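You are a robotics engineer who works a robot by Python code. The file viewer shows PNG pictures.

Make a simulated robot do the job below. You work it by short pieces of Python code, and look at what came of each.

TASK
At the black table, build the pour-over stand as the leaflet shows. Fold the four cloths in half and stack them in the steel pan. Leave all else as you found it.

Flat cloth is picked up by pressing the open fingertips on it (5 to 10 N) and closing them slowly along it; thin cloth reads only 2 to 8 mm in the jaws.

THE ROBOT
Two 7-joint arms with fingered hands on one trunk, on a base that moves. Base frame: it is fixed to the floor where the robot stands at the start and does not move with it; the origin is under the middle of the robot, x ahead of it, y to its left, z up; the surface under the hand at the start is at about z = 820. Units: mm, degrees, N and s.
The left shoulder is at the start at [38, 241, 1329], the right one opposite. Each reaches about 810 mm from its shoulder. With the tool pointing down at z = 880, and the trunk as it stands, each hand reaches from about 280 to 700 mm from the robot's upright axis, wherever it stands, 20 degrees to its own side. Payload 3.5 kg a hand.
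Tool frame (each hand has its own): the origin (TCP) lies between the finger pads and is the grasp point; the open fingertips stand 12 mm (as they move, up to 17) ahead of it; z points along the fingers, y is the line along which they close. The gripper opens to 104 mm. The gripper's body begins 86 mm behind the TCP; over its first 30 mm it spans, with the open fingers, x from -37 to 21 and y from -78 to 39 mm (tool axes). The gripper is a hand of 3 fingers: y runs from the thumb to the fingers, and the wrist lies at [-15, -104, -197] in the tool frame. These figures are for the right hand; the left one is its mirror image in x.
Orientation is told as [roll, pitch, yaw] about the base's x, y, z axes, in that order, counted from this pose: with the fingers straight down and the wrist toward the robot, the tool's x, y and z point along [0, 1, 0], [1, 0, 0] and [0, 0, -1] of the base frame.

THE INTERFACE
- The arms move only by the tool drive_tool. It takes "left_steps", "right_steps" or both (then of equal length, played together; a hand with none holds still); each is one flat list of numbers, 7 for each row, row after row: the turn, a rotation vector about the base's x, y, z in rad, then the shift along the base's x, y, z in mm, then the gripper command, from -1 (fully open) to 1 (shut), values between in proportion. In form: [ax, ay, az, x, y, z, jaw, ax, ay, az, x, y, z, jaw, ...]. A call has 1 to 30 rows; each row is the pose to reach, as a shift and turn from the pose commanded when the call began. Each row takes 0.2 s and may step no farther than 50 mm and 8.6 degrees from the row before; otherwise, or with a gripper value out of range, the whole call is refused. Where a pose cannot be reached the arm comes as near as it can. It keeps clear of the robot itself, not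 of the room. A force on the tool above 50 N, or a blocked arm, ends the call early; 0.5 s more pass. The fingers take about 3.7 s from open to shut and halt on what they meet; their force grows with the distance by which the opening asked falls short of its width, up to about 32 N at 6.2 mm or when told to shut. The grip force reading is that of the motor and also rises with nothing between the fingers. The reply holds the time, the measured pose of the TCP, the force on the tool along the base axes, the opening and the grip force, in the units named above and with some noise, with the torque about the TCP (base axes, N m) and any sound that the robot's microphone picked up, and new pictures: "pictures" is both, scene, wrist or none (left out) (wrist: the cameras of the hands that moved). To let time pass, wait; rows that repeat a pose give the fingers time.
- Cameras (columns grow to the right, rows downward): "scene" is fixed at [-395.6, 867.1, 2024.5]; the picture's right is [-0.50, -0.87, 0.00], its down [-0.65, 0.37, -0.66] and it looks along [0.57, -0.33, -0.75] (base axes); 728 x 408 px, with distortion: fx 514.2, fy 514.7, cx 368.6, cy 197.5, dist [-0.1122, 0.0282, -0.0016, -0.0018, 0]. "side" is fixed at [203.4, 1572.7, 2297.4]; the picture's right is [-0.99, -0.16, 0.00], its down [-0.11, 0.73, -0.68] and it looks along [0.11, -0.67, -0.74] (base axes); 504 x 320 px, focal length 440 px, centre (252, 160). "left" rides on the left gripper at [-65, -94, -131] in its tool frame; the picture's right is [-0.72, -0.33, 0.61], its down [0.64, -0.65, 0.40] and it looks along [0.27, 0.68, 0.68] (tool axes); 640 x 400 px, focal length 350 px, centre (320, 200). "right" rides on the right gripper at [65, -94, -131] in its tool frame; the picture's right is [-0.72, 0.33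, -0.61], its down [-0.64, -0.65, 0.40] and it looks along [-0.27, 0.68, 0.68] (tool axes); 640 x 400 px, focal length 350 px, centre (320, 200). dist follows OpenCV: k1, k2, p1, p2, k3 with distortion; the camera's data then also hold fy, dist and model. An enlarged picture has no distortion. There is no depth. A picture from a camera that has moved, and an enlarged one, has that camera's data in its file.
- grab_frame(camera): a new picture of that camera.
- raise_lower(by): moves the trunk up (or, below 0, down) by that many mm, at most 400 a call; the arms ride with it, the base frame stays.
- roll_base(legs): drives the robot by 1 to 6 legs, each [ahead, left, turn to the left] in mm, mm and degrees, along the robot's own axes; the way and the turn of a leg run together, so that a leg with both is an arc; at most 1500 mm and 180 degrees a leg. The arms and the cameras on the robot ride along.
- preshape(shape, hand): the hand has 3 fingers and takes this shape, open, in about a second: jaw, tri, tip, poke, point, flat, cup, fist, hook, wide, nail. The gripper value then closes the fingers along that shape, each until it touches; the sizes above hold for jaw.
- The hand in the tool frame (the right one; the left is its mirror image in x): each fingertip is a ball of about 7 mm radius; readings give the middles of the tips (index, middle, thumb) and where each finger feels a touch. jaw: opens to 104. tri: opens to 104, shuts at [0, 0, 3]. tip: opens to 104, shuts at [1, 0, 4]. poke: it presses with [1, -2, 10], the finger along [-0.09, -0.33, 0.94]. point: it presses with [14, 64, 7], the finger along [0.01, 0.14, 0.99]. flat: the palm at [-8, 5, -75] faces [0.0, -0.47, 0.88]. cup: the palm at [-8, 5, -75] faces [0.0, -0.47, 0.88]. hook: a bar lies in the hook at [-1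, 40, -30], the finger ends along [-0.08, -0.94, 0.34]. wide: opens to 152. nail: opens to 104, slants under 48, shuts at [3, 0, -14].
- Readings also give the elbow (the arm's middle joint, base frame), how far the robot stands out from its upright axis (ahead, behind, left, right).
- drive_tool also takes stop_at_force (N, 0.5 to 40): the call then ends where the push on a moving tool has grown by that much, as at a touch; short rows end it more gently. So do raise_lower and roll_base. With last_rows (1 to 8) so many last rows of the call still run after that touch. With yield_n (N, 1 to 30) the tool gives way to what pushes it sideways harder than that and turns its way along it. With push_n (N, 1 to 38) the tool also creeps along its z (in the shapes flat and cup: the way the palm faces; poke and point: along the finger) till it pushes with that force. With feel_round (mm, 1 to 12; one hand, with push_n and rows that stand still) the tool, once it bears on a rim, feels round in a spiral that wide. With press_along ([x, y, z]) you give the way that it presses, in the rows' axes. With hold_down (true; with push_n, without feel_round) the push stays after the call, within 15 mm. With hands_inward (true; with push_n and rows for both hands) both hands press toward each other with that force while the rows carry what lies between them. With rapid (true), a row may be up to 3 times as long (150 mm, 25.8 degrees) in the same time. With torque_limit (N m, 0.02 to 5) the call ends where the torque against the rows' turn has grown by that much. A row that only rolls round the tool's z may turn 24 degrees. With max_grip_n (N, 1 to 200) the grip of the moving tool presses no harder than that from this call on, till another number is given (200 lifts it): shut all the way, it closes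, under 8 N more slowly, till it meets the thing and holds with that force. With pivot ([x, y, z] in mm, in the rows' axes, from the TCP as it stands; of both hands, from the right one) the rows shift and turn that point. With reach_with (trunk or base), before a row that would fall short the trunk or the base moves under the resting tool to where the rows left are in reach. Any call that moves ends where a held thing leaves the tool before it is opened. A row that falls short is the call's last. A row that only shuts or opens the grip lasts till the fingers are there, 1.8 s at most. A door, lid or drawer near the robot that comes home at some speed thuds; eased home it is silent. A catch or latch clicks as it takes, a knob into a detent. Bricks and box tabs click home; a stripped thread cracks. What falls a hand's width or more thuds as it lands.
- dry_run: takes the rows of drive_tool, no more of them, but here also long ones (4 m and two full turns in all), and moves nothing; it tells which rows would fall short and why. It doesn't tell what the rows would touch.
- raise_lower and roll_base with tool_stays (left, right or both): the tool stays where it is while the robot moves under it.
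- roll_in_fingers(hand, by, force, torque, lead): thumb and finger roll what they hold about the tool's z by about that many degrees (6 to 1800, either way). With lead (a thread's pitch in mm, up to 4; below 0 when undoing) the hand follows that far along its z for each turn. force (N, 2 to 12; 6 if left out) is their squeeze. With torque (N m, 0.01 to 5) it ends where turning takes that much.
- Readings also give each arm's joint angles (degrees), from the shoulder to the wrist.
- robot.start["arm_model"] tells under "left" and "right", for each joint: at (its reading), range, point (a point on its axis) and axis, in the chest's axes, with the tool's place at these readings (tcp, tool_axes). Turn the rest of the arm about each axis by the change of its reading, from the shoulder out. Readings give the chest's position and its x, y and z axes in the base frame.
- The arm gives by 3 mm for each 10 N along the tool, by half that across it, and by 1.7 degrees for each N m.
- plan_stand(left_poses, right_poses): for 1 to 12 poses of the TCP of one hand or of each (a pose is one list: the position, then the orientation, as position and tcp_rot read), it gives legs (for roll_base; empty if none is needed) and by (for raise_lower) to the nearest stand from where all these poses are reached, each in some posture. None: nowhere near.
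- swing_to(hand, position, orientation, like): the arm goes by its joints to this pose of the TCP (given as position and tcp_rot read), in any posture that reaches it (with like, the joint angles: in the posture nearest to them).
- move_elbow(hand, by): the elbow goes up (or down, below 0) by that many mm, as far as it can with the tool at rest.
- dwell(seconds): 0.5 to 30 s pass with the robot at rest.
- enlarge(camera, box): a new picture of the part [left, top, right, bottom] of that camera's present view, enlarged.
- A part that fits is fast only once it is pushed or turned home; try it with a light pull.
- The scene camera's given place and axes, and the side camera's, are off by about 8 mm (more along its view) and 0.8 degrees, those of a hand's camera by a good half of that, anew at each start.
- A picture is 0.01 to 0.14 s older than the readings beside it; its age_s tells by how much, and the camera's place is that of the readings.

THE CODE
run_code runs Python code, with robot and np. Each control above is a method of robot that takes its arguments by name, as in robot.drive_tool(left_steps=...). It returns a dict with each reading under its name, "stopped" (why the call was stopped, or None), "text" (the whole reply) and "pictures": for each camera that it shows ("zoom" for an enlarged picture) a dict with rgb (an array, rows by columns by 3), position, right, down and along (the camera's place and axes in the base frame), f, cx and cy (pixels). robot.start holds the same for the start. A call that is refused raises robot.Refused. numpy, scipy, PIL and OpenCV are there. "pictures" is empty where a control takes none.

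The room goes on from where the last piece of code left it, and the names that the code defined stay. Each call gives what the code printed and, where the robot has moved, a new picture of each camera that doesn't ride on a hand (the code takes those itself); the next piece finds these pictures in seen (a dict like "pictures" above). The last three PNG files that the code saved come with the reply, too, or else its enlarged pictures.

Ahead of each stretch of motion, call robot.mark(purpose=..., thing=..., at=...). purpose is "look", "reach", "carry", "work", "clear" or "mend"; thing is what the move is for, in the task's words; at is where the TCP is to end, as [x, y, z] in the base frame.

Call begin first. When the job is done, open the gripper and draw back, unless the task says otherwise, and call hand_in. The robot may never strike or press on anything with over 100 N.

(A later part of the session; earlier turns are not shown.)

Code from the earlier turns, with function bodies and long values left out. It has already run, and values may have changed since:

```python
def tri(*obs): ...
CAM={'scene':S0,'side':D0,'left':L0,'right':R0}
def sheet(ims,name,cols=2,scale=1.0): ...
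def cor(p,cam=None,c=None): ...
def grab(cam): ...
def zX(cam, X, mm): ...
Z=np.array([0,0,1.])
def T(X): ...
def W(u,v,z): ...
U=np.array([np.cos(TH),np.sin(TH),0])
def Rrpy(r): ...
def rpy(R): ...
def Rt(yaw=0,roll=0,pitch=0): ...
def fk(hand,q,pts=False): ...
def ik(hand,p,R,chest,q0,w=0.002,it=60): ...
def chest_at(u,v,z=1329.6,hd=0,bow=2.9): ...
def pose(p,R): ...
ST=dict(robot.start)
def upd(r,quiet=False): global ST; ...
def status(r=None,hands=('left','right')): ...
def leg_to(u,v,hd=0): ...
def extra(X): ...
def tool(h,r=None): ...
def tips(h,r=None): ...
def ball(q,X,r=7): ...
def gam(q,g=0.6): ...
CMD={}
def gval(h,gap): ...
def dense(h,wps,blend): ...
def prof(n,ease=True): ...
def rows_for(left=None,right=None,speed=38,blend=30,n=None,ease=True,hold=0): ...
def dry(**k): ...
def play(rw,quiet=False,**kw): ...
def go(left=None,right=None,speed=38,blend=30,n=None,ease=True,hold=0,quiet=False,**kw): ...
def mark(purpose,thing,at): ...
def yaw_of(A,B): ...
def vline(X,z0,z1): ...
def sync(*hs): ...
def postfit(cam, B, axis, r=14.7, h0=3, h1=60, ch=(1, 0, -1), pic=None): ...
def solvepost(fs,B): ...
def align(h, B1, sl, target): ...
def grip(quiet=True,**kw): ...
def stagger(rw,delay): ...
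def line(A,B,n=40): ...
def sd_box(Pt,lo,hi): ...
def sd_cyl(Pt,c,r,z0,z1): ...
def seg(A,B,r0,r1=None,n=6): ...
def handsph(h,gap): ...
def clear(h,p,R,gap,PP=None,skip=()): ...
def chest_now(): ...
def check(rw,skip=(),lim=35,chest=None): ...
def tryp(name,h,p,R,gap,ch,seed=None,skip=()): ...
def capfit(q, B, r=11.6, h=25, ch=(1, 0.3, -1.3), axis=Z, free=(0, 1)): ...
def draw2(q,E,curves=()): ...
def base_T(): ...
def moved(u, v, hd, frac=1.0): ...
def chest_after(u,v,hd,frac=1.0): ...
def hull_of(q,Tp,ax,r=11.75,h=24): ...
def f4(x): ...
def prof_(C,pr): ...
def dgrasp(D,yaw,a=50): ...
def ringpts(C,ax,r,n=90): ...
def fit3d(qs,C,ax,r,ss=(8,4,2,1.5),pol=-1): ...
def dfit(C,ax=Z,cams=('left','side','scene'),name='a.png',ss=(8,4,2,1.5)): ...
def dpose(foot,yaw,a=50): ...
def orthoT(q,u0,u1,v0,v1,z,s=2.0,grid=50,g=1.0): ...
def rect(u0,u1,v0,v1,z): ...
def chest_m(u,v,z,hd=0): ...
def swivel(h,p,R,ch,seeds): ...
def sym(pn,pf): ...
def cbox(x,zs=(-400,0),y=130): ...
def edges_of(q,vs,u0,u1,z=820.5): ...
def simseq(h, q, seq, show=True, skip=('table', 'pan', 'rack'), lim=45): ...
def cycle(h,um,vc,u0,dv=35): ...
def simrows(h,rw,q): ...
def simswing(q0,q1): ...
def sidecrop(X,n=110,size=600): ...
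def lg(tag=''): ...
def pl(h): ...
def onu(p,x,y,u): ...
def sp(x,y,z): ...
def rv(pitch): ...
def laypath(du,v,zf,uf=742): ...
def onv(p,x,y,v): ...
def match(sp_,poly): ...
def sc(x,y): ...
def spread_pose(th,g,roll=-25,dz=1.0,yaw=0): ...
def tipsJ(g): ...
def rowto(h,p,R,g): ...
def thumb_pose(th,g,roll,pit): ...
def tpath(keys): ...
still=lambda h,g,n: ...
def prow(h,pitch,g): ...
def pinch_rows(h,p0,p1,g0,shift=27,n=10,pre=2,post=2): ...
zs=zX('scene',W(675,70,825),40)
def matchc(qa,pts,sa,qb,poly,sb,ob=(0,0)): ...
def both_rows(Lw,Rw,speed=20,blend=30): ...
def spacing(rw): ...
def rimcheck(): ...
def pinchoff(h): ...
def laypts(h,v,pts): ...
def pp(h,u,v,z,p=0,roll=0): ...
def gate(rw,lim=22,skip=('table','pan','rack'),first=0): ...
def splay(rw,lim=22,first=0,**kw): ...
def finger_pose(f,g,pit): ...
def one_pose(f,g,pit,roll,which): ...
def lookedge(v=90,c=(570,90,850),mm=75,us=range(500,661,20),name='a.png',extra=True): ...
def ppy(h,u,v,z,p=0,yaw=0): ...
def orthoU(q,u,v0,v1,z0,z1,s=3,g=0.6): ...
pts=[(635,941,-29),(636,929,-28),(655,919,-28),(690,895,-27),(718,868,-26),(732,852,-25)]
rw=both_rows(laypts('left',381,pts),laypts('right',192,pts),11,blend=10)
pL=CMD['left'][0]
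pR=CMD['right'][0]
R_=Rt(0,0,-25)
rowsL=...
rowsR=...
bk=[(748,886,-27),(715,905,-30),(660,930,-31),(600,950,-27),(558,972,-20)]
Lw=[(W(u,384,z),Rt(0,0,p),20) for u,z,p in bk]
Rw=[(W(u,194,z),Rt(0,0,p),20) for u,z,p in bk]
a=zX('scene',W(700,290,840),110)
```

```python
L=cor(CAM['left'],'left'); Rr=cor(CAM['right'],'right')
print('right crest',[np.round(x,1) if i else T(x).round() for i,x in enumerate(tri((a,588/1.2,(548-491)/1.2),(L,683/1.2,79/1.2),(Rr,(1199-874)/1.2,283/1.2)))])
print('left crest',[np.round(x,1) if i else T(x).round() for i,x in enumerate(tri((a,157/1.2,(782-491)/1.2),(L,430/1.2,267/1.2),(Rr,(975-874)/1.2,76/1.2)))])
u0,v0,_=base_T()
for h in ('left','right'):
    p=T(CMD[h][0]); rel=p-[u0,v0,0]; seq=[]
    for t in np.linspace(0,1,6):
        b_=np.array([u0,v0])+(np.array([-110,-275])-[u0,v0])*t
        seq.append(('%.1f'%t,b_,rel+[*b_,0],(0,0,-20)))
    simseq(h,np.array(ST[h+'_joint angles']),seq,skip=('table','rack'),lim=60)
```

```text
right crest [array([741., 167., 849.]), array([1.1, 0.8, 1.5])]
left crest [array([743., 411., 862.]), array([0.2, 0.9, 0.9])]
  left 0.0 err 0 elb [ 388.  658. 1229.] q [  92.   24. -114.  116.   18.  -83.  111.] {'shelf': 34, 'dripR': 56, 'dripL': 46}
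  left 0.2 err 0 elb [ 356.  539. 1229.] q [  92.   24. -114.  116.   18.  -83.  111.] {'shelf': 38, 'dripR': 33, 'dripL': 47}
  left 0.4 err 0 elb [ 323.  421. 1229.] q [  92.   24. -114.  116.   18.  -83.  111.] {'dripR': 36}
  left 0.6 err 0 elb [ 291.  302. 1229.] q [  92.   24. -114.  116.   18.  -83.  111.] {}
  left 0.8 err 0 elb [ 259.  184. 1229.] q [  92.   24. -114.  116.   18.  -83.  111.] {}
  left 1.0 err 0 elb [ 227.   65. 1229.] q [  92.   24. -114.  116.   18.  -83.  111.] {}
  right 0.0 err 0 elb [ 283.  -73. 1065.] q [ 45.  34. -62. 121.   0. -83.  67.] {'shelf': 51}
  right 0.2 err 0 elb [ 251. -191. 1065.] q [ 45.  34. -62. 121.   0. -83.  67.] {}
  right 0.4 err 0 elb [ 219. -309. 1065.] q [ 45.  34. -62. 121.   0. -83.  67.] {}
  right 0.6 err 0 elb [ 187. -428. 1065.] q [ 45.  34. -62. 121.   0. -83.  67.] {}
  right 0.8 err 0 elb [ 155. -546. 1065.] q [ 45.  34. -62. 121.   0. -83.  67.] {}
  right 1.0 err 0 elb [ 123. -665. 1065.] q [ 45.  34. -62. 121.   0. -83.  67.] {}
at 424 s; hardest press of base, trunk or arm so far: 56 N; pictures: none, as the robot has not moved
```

```python
import linecache
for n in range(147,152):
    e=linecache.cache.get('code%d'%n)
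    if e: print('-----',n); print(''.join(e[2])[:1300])
a=zX('side',W(520,-300,820),230)
sheet([orthoT(a,230,810,-460,-150,820.5,2.0)],'a.png',1,1)
```

```text
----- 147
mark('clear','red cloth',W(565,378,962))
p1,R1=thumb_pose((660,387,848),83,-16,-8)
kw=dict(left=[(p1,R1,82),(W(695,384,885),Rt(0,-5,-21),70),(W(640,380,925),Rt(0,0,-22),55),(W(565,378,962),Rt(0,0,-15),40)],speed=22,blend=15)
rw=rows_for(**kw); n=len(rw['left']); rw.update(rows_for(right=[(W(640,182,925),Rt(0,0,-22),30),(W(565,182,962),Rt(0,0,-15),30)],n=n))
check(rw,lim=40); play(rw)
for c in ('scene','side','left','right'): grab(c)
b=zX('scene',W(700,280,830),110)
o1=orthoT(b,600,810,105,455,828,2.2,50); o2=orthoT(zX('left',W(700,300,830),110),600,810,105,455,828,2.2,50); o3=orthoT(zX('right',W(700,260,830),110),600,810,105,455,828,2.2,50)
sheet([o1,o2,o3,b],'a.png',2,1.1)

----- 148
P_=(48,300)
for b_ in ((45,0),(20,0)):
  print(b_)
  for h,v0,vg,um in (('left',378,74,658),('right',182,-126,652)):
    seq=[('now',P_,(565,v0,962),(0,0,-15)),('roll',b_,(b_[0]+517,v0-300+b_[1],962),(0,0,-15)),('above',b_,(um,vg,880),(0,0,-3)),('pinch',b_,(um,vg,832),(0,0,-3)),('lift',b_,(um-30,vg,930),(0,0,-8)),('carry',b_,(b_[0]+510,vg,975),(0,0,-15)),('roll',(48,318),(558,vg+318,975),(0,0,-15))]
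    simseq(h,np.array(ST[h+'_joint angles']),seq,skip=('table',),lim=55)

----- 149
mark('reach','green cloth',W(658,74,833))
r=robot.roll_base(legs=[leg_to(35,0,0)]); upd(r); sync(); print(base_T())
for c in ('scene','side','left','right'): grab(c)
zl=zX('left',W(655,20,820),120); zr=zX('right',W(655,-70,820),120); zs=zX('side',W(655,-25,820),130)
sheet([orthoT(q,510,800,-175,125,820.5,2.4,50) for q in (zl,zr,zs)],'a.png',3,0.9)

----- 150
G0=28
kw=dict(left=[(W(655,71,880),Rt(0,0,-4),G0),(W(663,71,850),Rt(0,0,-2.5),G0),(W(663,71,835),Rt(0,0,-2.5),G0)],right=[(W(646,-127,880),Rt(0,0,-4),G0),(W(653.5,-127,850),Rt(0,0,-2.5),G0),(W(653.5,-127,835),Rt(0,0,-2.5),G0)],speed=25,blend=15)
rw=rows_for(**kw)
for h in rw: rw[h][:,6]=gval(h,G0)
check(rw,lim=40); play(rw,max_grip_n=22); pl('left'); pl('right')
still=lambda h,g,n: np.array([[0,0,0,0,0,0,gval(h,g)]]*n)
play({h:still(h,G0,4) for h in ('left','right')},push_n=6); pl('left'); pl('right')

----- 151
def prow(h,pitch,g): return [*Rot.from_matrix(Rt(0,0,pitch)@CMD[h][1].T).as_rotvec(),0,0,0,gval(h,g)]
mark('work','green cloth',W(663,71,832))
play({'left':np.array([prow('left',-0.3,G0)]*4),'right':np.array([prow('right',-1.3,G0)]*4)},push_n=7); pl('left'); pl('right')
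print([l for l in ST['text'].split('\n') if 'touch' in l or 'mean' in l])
at 424 s; hardest press of base, trunk or arm so far: 56 N; pictures: a.png
```

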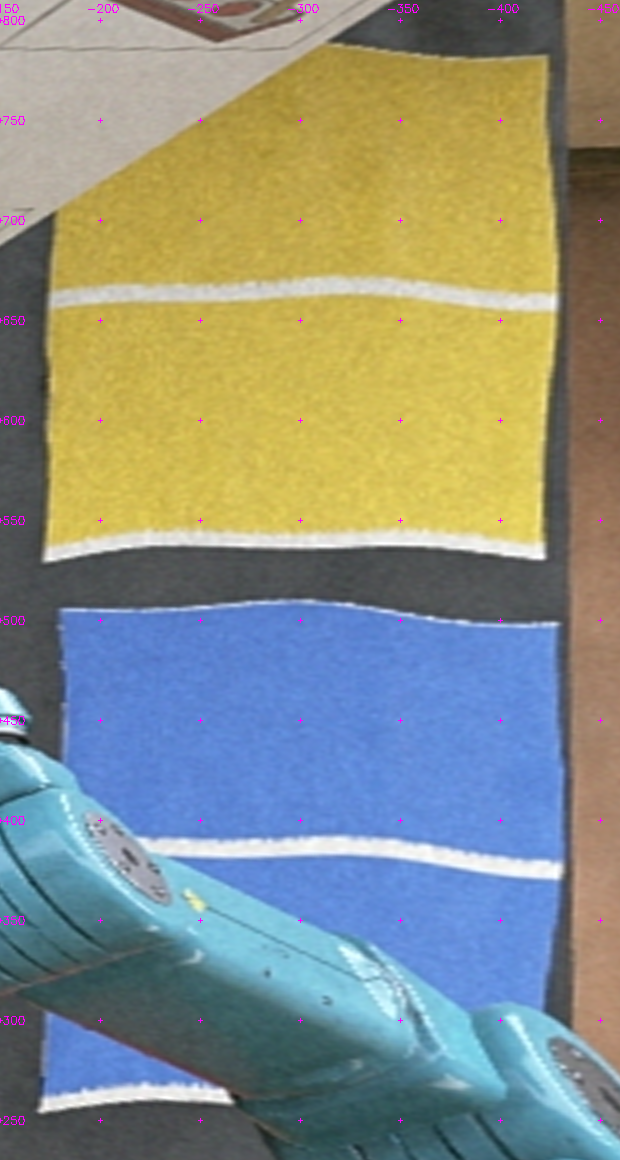

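```python
mark('reach','blue cloth',W(387,-402,833))
r=robot.roll_base(legs=[leg_to(-110,-275)]); upd(r); sync(); status(); print(base_T())
for c in ('left','right','scene','side'): grab(c)
zl=zX('left',W(385,-260,820),130); zr=zX('right',W(385,-350,820),130); zs=zX('side',W(385,-300,820),140)
sheet([orthoT(q,240,520,-450,-160,820.5,2.2,50) for q in (cor(CAM['left'],'left'),cor(CAM['right'],'right'),zs)],'a.png',3,0.9)
a=zX('scene',W(700,290,840),110)
sheet([orthoT(a,600,810,110,450,832,3.0,g=0.8),gam(a,0.8)],'b.png',2,1)
```

```text
t=427.2 stopped: None base [-46.5, -289.0, 11.6] chest [-20.6, -282.6, 1257.8]
  left T [ 399.1 -199.6  971.4] rpy [ -0.2 -20.1   0.3] F [-0.1 -1.   1.9] gap 19.4 gf 0.0 elb [ 225.7   73.2 1228. ] q [  92.   25. -114.  116.   18.  -82.  111.]
  right T [ 401.6 -389.2  972.1] rpy [ -0.2 -20.1   0.8] F [-1.1 -0.5  0.2] gap 19.1 gf 0.0 elb [ 129.6 -658.1 1062.9] q [ 46.  34. -62. 121.   0. -84.  67.]
  ! hardest press of base, trunk or arm so far: 56 N | stops so far: 1
t=427.2 stopped: None base [-46.5, -289.0, 11.6] chest [-20.6, -282.6, 1257.8]
  left T [ 399.1 -199.6  971.4] rpy [ -0.2 -20.1   0.3] F [-0.1 -1.   1.9] gap 19.4 gf 0.0 elb [ 225.7   73.2 1228. ] q [  92.   25. -114.  116.   18.  -82.  111.]
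  right T [ 401.6 -389.2  972.1] rpy [ -0.2 -20.1   0.8] F [-1.1 -0.5  0.2] gap 19.1 gf 0.0 elb [ 129.6 -658.1 1062.9] q [ 46.  34. -62. 121.   0. -84.  67.]
  ! hardest press of base, trunk or arm so far: 56 N | stops so far: 1
(np.float64(-102.22701730850513), np.float64(-274.2861406126941), 0.29999999999999893)
Traceback (most recent call last):
  File "code216", line 4, in <module>
    zl=zX('left',W(385,-260,820),130); zr=zX('right',W(385,-350,820),130); zs=zX('side',W(385,-300,820),140)
  File "code7", line 22, in zX
    z=zoom(cam,[float(l),float(t),float(l+2*hw),float(t+2*hh)]); z['cam']=cam
  File "code2", line 3, in zoom
    r=robot.enlarge(camera=cam,box=box); z=r['pictures']['zoom']
Refused: -85.79378648462978 is not a number from 0 to 640
at 427 s; hardest press of base, trunk or arm so far: 56 N; pictures: scene, side
```

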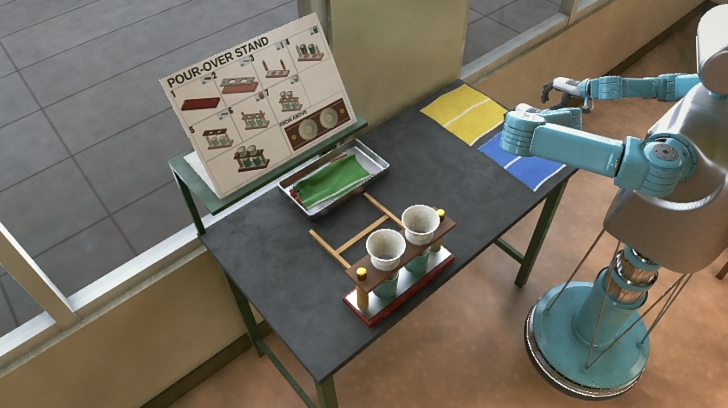

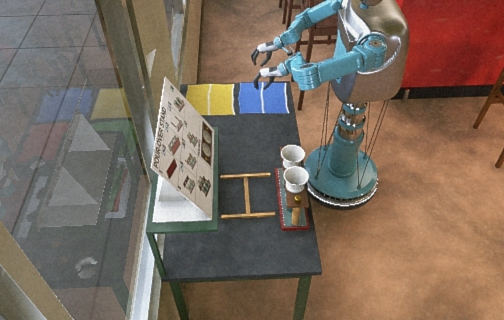

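```python
zs=zX('side',W(385,-300,820),140)
sheet([orthoT(q,240,520,-450,-160,820.5,2.2,50) for q in (cor(CAM['left'],'left'),cor(CAM['right'],'right'),zs)],'a.png',3,0.9)
a=zX('scene',W(700,290,840),110)
sheet([orthoT(a,600,810,110,450,832,2.6,g=0.8),gam(a,0.8)],'b.png',2,1)
sheet([gam(zX('scene',W(700,400,840),50),0.8)],'c.png',1,2)
```

```text
at 427 s; hardest press of base, trunk or arm so far: 56 N; pictures: a.png, b.png, c.png
```

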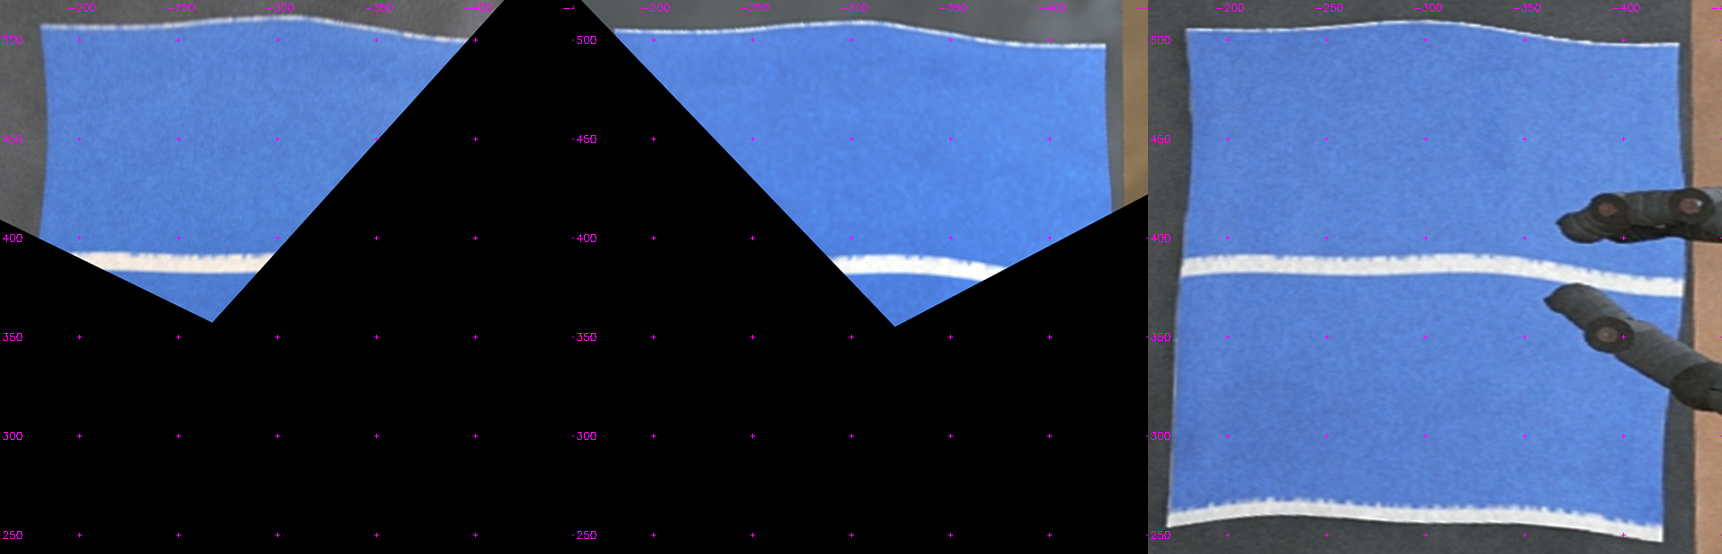

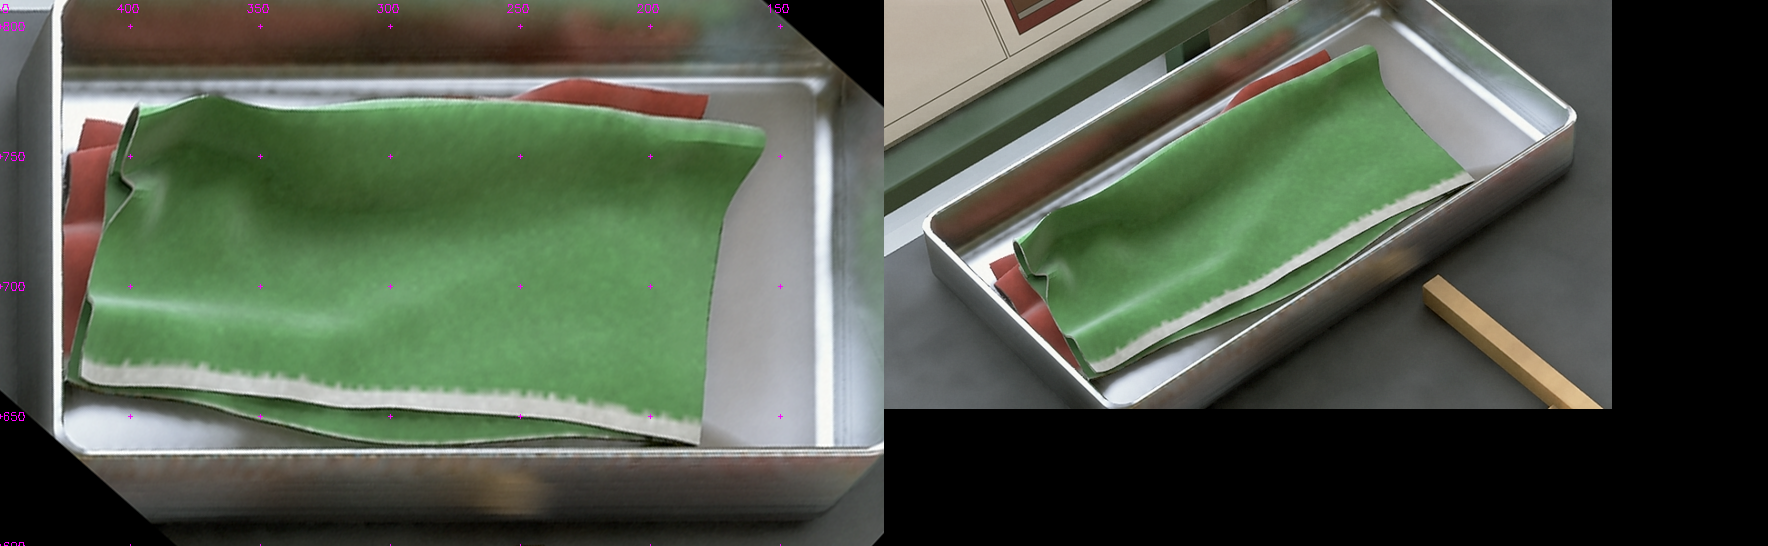

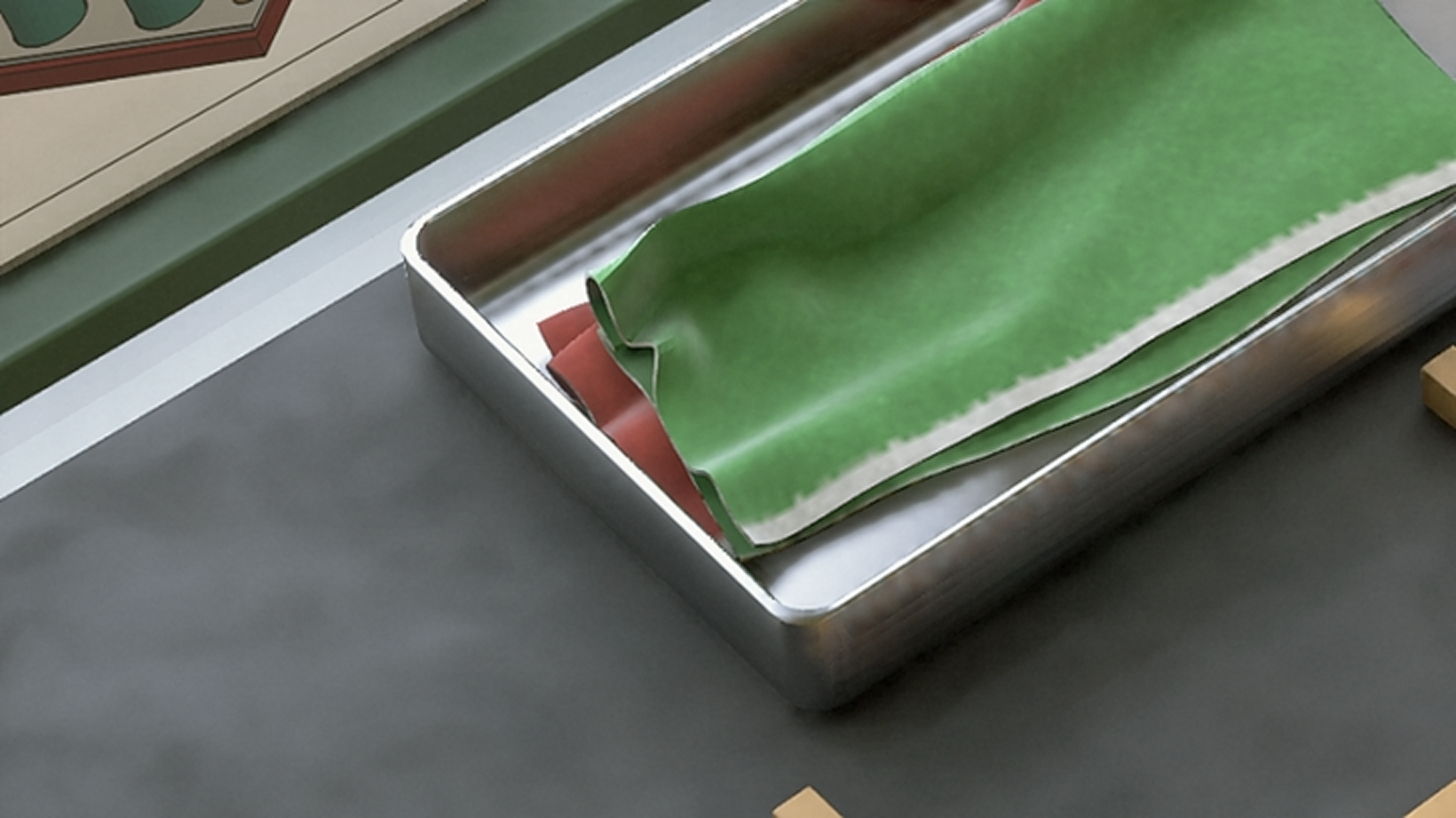

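```python
G0=54
mark('reach','blue cloth',W(386,-402,833))
Lw=[(W(392,-205,925),Rt(0,0,-10),32),(W(386,-208,885),Rt(0,0,-3),40),(W(385,-208,872),Rt(0,0,-1),40)]
Rw=[(W(390,-400,900),Rt(0,0,-7),G0),(W(386,-402,855),Rt(0,0,-0.5),G0),(W(386,-402,834),Rt(0,0,-0.5),G0)]
rw=both_rows(Lw,Rw,18,blend=16); rw['right'][:,6]=gval('right',G0)
splay(rw,lim=25,max_grip_n=22); pl('right')
mark('work','blue cloth',W(413,-402,832))
play({'right':still('right',G0,4)},push_n=8); pl('right')
print([l for l in ST['text'].split('\n') if 'touch' in l or 'mean' in l])
for c in ('left','right','side'): grab(c)
sheet([zX('right',W(386,-400,825),50),zX('side',W(386,-380,830),80)],'a.png',2,1.3)
```

```text
gate left 10 rows {} elbow [ 227.   52. 1193.]
gate right 10 rows {} elbow [ 117. -645. 1044.]
t=429.7 stopped: None base [-46.5, -289.3, 11.6] chest [-20.5, -282.4, 1257.3]
  left T [ 384.6 -207.7  870.3] rpy [ 0.  -0.8  0.1] F [-0.1 -0.3  0.6] gap 37.8 gf 0.0 elb [ 225.7   52.8 1189. ] q [  84.   21. -114.  100.   32.  -68.  102.]
  right T [ 386.5 -402.5  834.4] rpy [ 0.  -0.6 -0.1] F [-0.5 -0.6  0.4] gap 52.6 gf 0.0 elb [ 116.  -644.2 1042. ] q [ 41.  31. -63. 101.  12. -73.  63.]
  ! left joints allow a turn about the tool's z of: [60.0, -120.0] | right joints allow a turn about the tool's z of: [130.0, -140.0] | hardest press of base, trunk or arm so far: 56 N | stops so far: 1
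right gap 52.6 gf 0.0 tips [[5.3, 33.8, 3.7], [-10.8, 33.5, 3.5], [-0.6, -35.3, 3.2]] world [[420.3627231647335, -397.298880085368, 831.0541491764767], [420.0325459305005, -413.3983283385311, 831.250996675115], [351.25108387965554, -403.0782663834165, 830.8305214787268]] F [-0.5 -0.6  0.4] tq [ 72.6 -45.1  40. ]
  cmd offset right [-0.  -0.3 -4. ]
t=431.1 stopped: None base [-46.5, -289.3, 11.6] chest [-21.0, -282.6, 1257.3]
  right T [ 386.8 -401.9  831.3] rpy [ 0.1 -0.4 -0.1] F [-0.7 -1.2  8. ] gap 54.4 gf 0.0 elb [ 116.2 -643.2 1041. ] q [ 41.  30. -63. 100.  12. -72.  63.]
  ! right joints allow a turn about the tool's z of: [130.0, -140.0] | hardest press of base, trunk or arm so far: 56 N | stops so far: 1
right gap 54.4 gf 0.0 tips [[5.3, 33.8, 3.7], [-10.8, 33.5, 3.5], [-1.1, -35.4, 2.8]] world [[420.68406970984006, -396.64516856385444, 827.845312414662], [420.3547770482366, -412.744942905361, 828.0151137561849], [351.468483500115, -402.925935251807, 828.251016069599]] F [-0.7 -1.2  8. ] tq [ 82.3 258.9  60. ]
['left_mean force: [-0.05, -0.11, 0.73]', 'right_mean force: [-0.34, -0.84, 6.13]']
at 431 s; hardest press of base, trunk or arm so far: 56 N; pictures: scene, side, a.png
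```

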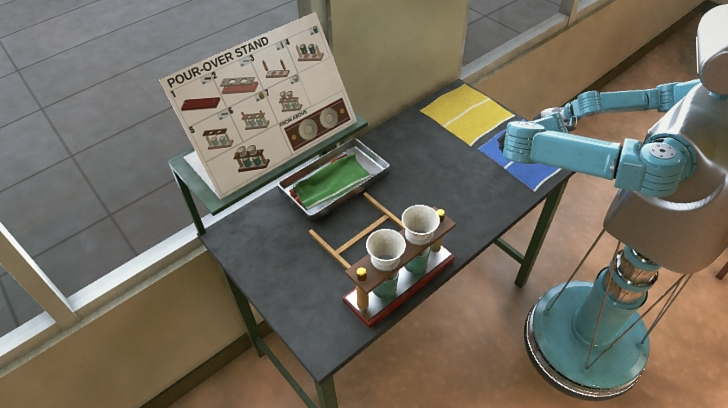

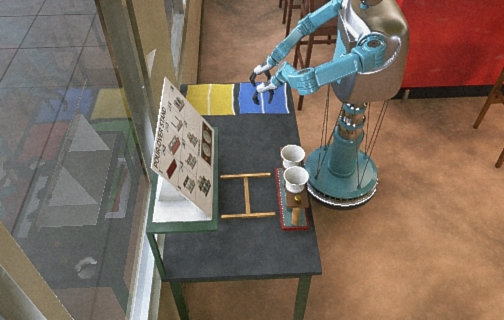

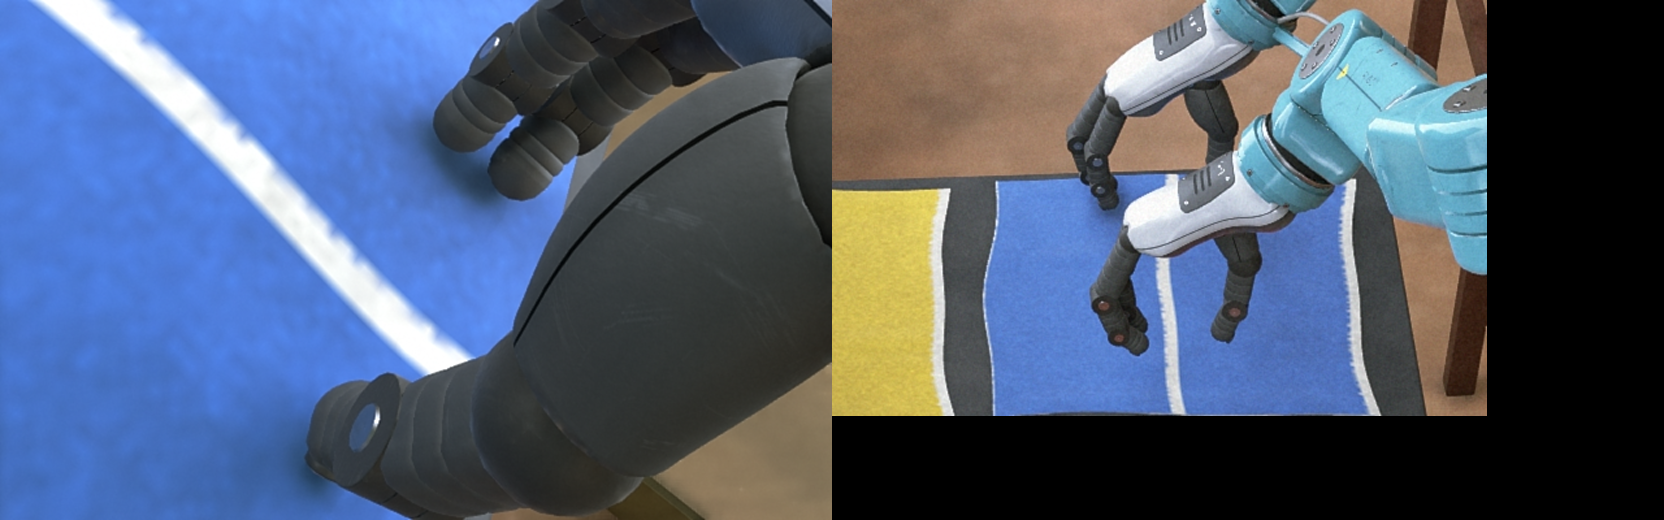

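```python
play({'right':np.array([prow('right',0.7,G0)]*3)},push_n=8); pl('right')
print([l for l in ST['text'].split('\n') if 'touch' in l or 'mean' in l])
```

```text
cmd offset right [-1.4 -0.3 -4.5]
t=431.9 stopped: None base [-46.5, -289.3, 11.6] chest [-21.1, -282.7, 1257.3]
  right T [ 387.5 -401.9  831.1] rpy [-0.1  0.2  0.1] F [-1.2 -0.8  7.8] gap 54.0 gf 0.0 elb [ 117.6 -641.5 1041. ] q [ 41.  30. -63. 100.  13. -73.  62.]
  ! right joints allow a turn about the tool's z of: [120.0, -140.0] | hardest press of base, trunk or arm so far: 56 N | stops so far: 1
right gap 54.0 gf 0.0 tips [[5.3, 33.8, 3.7], [-10.8, 33.5, 3.5], [0.2, -34.7, 2.5]] world [[421.2354367605519, -396.5595854219859, 827.2727939752345], [420.96433439440335, -412.6597095191514, 827.5019392630726], [352.7490757622901, -401.7770223953409, 828.7207955791108]] F [-1.2 -0.8  7.8] tq [  29.4 -158.8   20. ]
['left_mean force: [-0.09, 0.25, 0.63]', 'right_mean force: [-0.56, -1.37, 7.15]']
at 432 s; hardest press of base, trunk or arm so far: 56 N; pictures: scene, side
```

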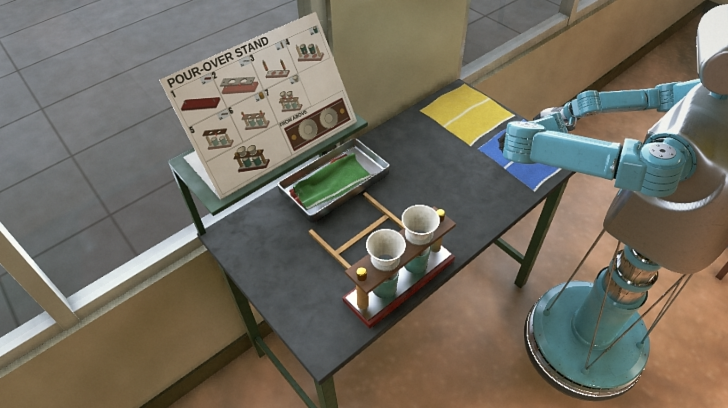

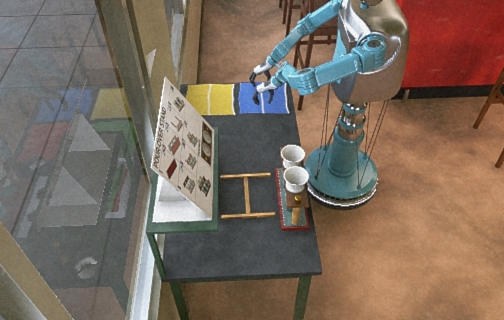

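```python
play({'right':pinch_rows('right',0.2,0.2,G0)},push_n=8,max_grip_n=22); pl('right')
for c in ('left','right','side','scene'): grab(c)
sheet([zX('right',W(405,-400,828),50),zX('side',W(390,-330,830),100),CAM['left'],CAM['right']],'a.png',2,1.3)
```

```text
cmd offset right [-0.  -0.5 -2.4]
t=435.3 stopped: None base [-46.5, -289.3, 11.6] chest [-20.6, -282.6, 1257.2]
  right T [ 413.4 -401.8  829.3] rpy [0.  0.6 0. ] F [-1.9 -0.8  3.4] gap 9.7 gf 22.0 elb [ 130.1 -629.7 1045. ] q [ 44.  28. -62.  93.  15. -70.  59.]
  ! right joints allow a turn about the tool's z of: [110.0, -120.0] | hardest press of base, trunk or arm so far: 56 N | stops so far: 1
right gap 9.7 gf 22.0 tips [[5.0, 4.7, 0.9], [-9.7, 0.1, 2.0], [1.1, -10.1, 0.9]] world [[418.0747307448206, -396.7899165528927, 828.3508319622247], [413.4634640032114, -411.4899165528927, 827.2990624828573], [403.275542238211, -400.68991655289267, 828.505814367145]] F [-1.9 -0.8  3.4] tq [31.4  3.9 30. ]
at 435 s; hardest press of base, trunk or arm so far: 56 N; pictures: scene, side, a.png
```

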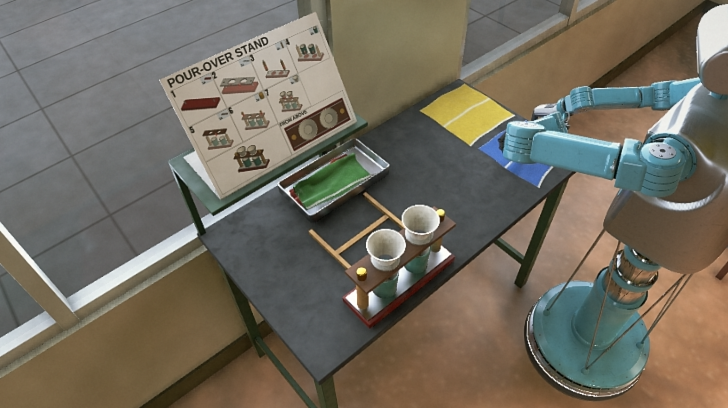

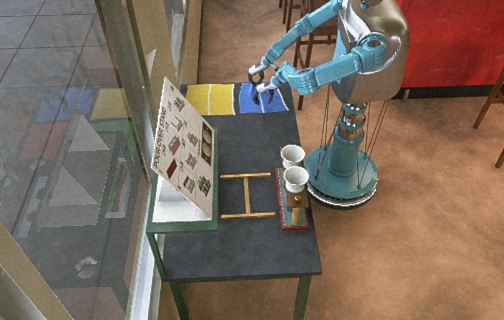

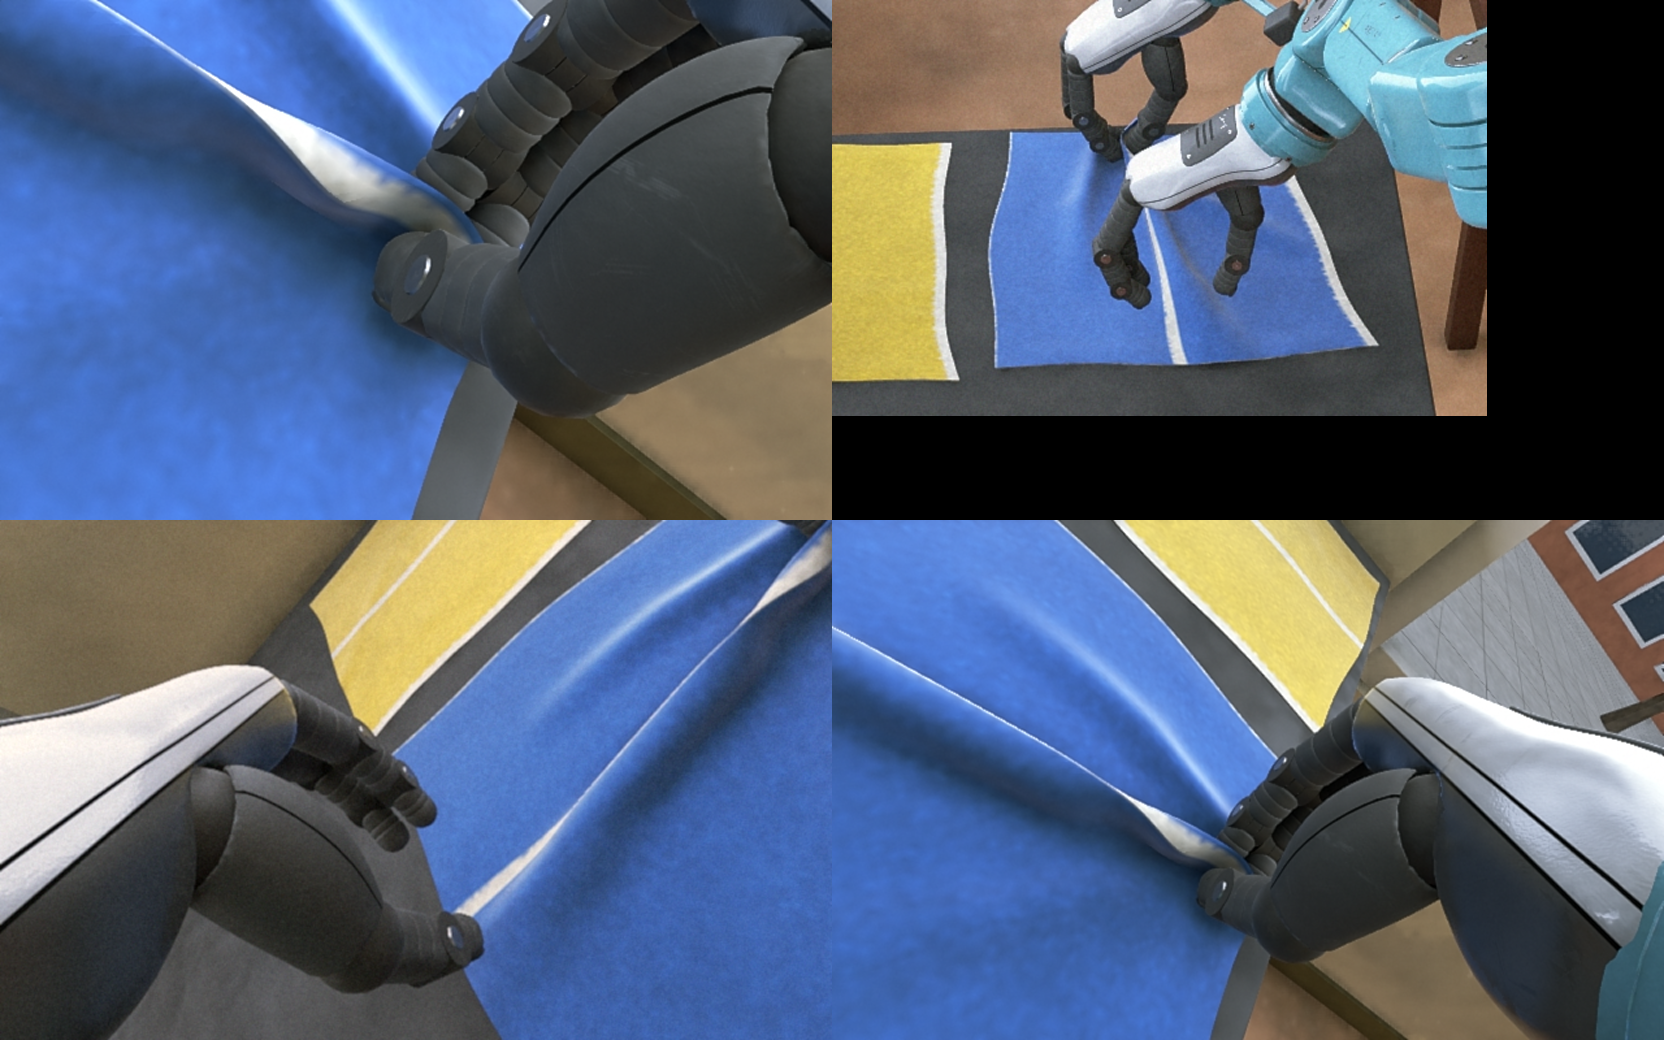

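```python
mark('work','blue cloth',W(398,-396,892))
rw=rows_for(right=[(W(410,-401,850),Rt(0,0,0),0),(W(398,-396,892),Rt(0,0,0),0)],speed=11,blend=14)
splay(rw,lim=25); pl('right')
for c in ('left','right','side','scene'): grab(c)
b=zX('side',W(385,-230,830),70)
sheet([zX('left',W(380,-215,830),60),b,CAM['left'],CAM['right']],'a.png',2,1.3)
```

```text
gate right 8 rows {} elbow [ 137. -641. 1059.]
t=437.4 stopped: None base [-46.5, -289.3, 11.6] chest [-20.5, -282.6, 1257.2]
  right T [ 398.4 -396.2  892.4] rpy [-0.1 -0.2  0. ] F [-0.5 -1.1 -0.2] gap 0.4 gf 22.2 elb [ 136.2 -640.1 1057. ] q [ 46.  30. -59. 105.  18. -81.  60.]
  ! right joints allow a turn about the tool's z of: [140.0, -150.0] | hardest press of base, trunk or arm so far: 56 N | stops so far: 1
right gap 0.4 gf 22.2 tips [[2.8, 5.4, 2.8], [-10.5, -2.2, 2.8], [2.8, -8.6, 0.8]] world [[403.79032477903763, -393.44732201156165, 889.6139839511654], [396.19029005281044, -406.74730175450844, 889.6106677262554], [389.7834287796313, -393.4438313548299, 891.565099600513]] F [-0.5 -1.1 -0.2] tq [178.5 -76.5  60. ]
at 437 s; hardest press of base, trunk or arm so far: 56 N; pictures: scene, side, a.png
```

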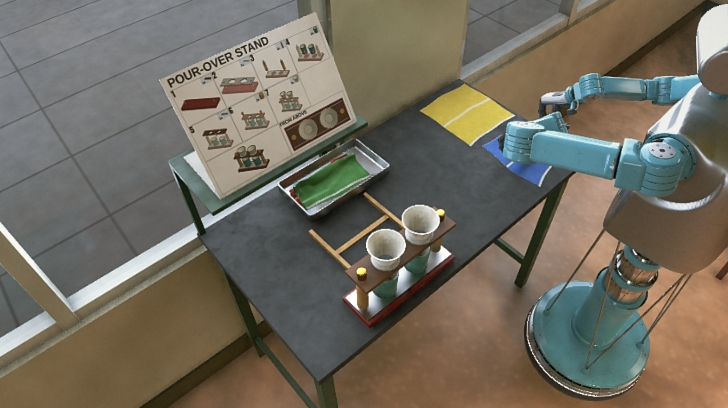

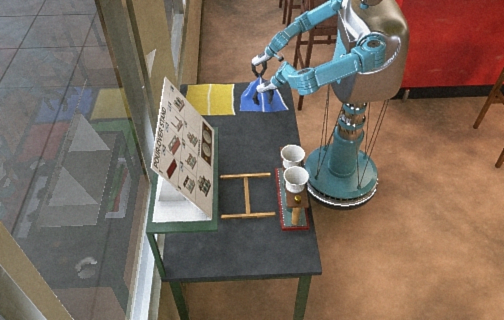

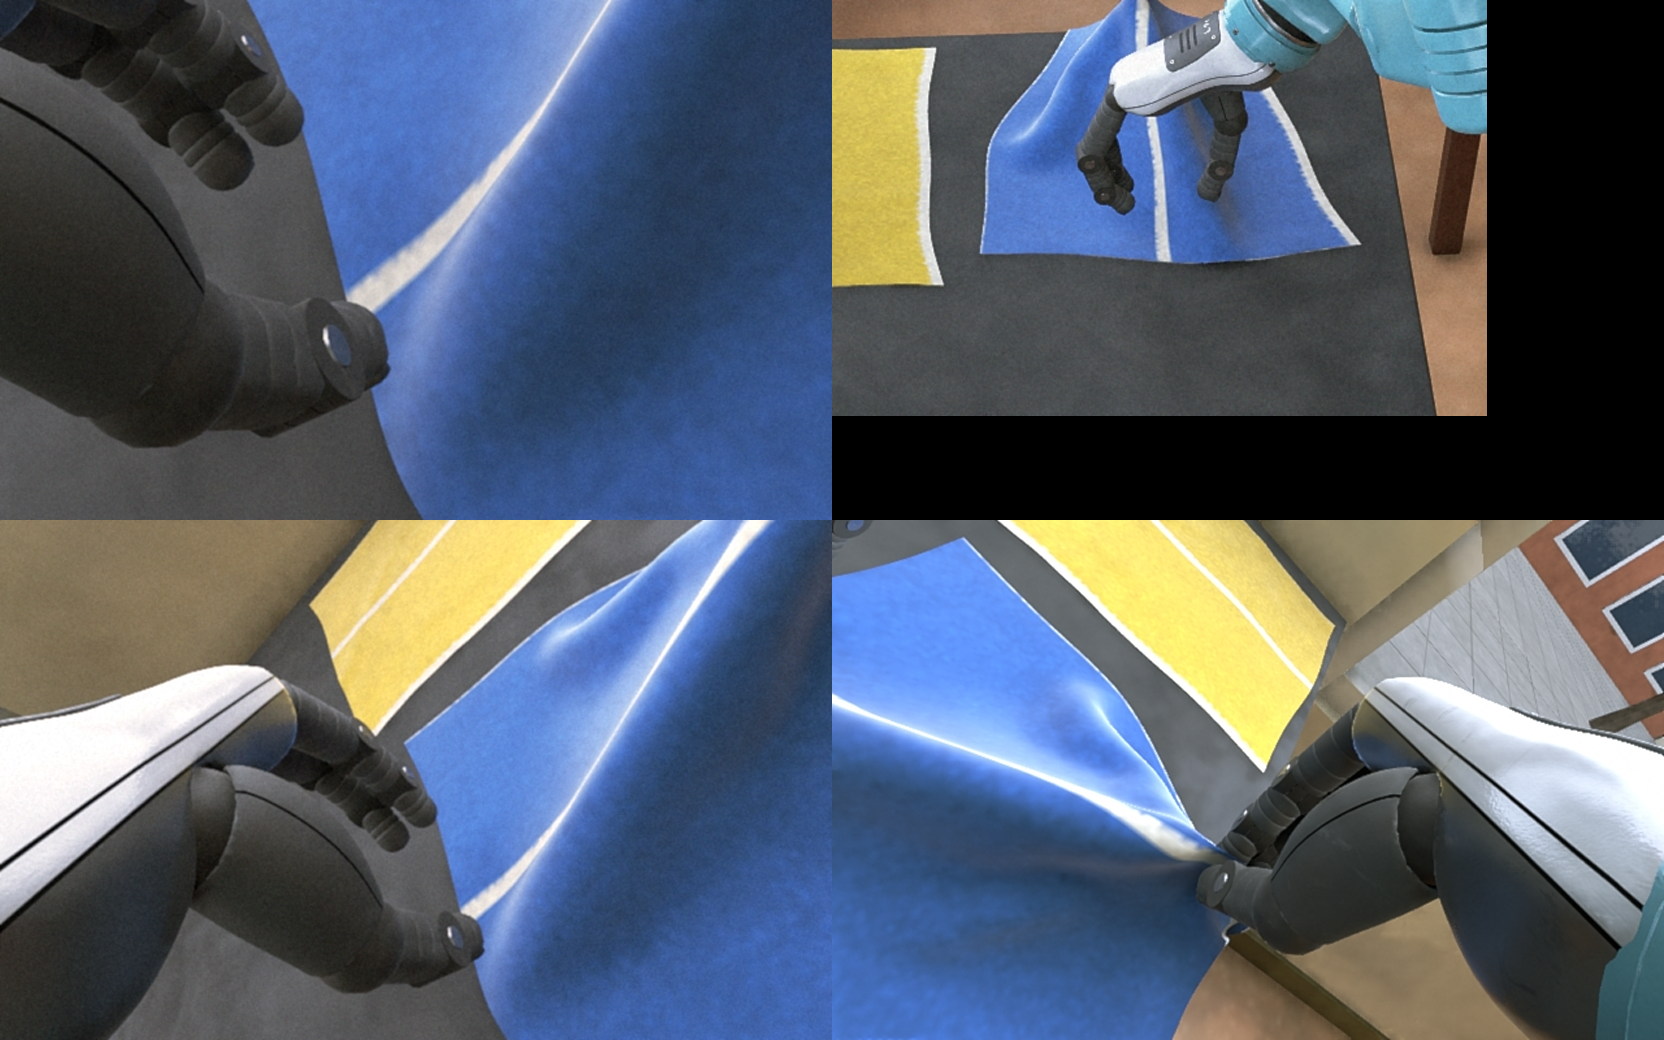

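```python
rw=rows_for(right=[(W(372,-392,908),Rt(0,0,0),0)],speed=10,blend=6)
splay(rw,lim=25)
for c in ('left','right','side','scene'): grab(c)
b=zX('side',W(385,-230,830),70); l=zX('left',W(380,-215,830),60)
sheet([l,b,CAM['left'],CAM['right']],'a.png',2,1.3)
```

```text
gate right 5 rows {} elbow [ 131. -646. 1056.]
t=438.9 stopped: None base [-46.5, -289.3, 11.6] chest [-20.6, -282.6, 1257.9]
  right T [ 372.  -392.7  908. ] rpy [-0.1 -0.2  0. ] F [ 0.  -0.8 -0.1] gap 0.0 gf 21.6 elb [ 131.5 -648.3 1058. ] q [ 45.  31. -60. 113.  18. -86.  62.]
  ! right joints allow a turn about the tool's z of: [40.0, -220.0] | hardest press of base, trunk or arm so far: 56 N | stops so far: 1
at 439 s; hardest press of base, trunk or arm so far: 56 N; pictures: scene, side, a.png
```

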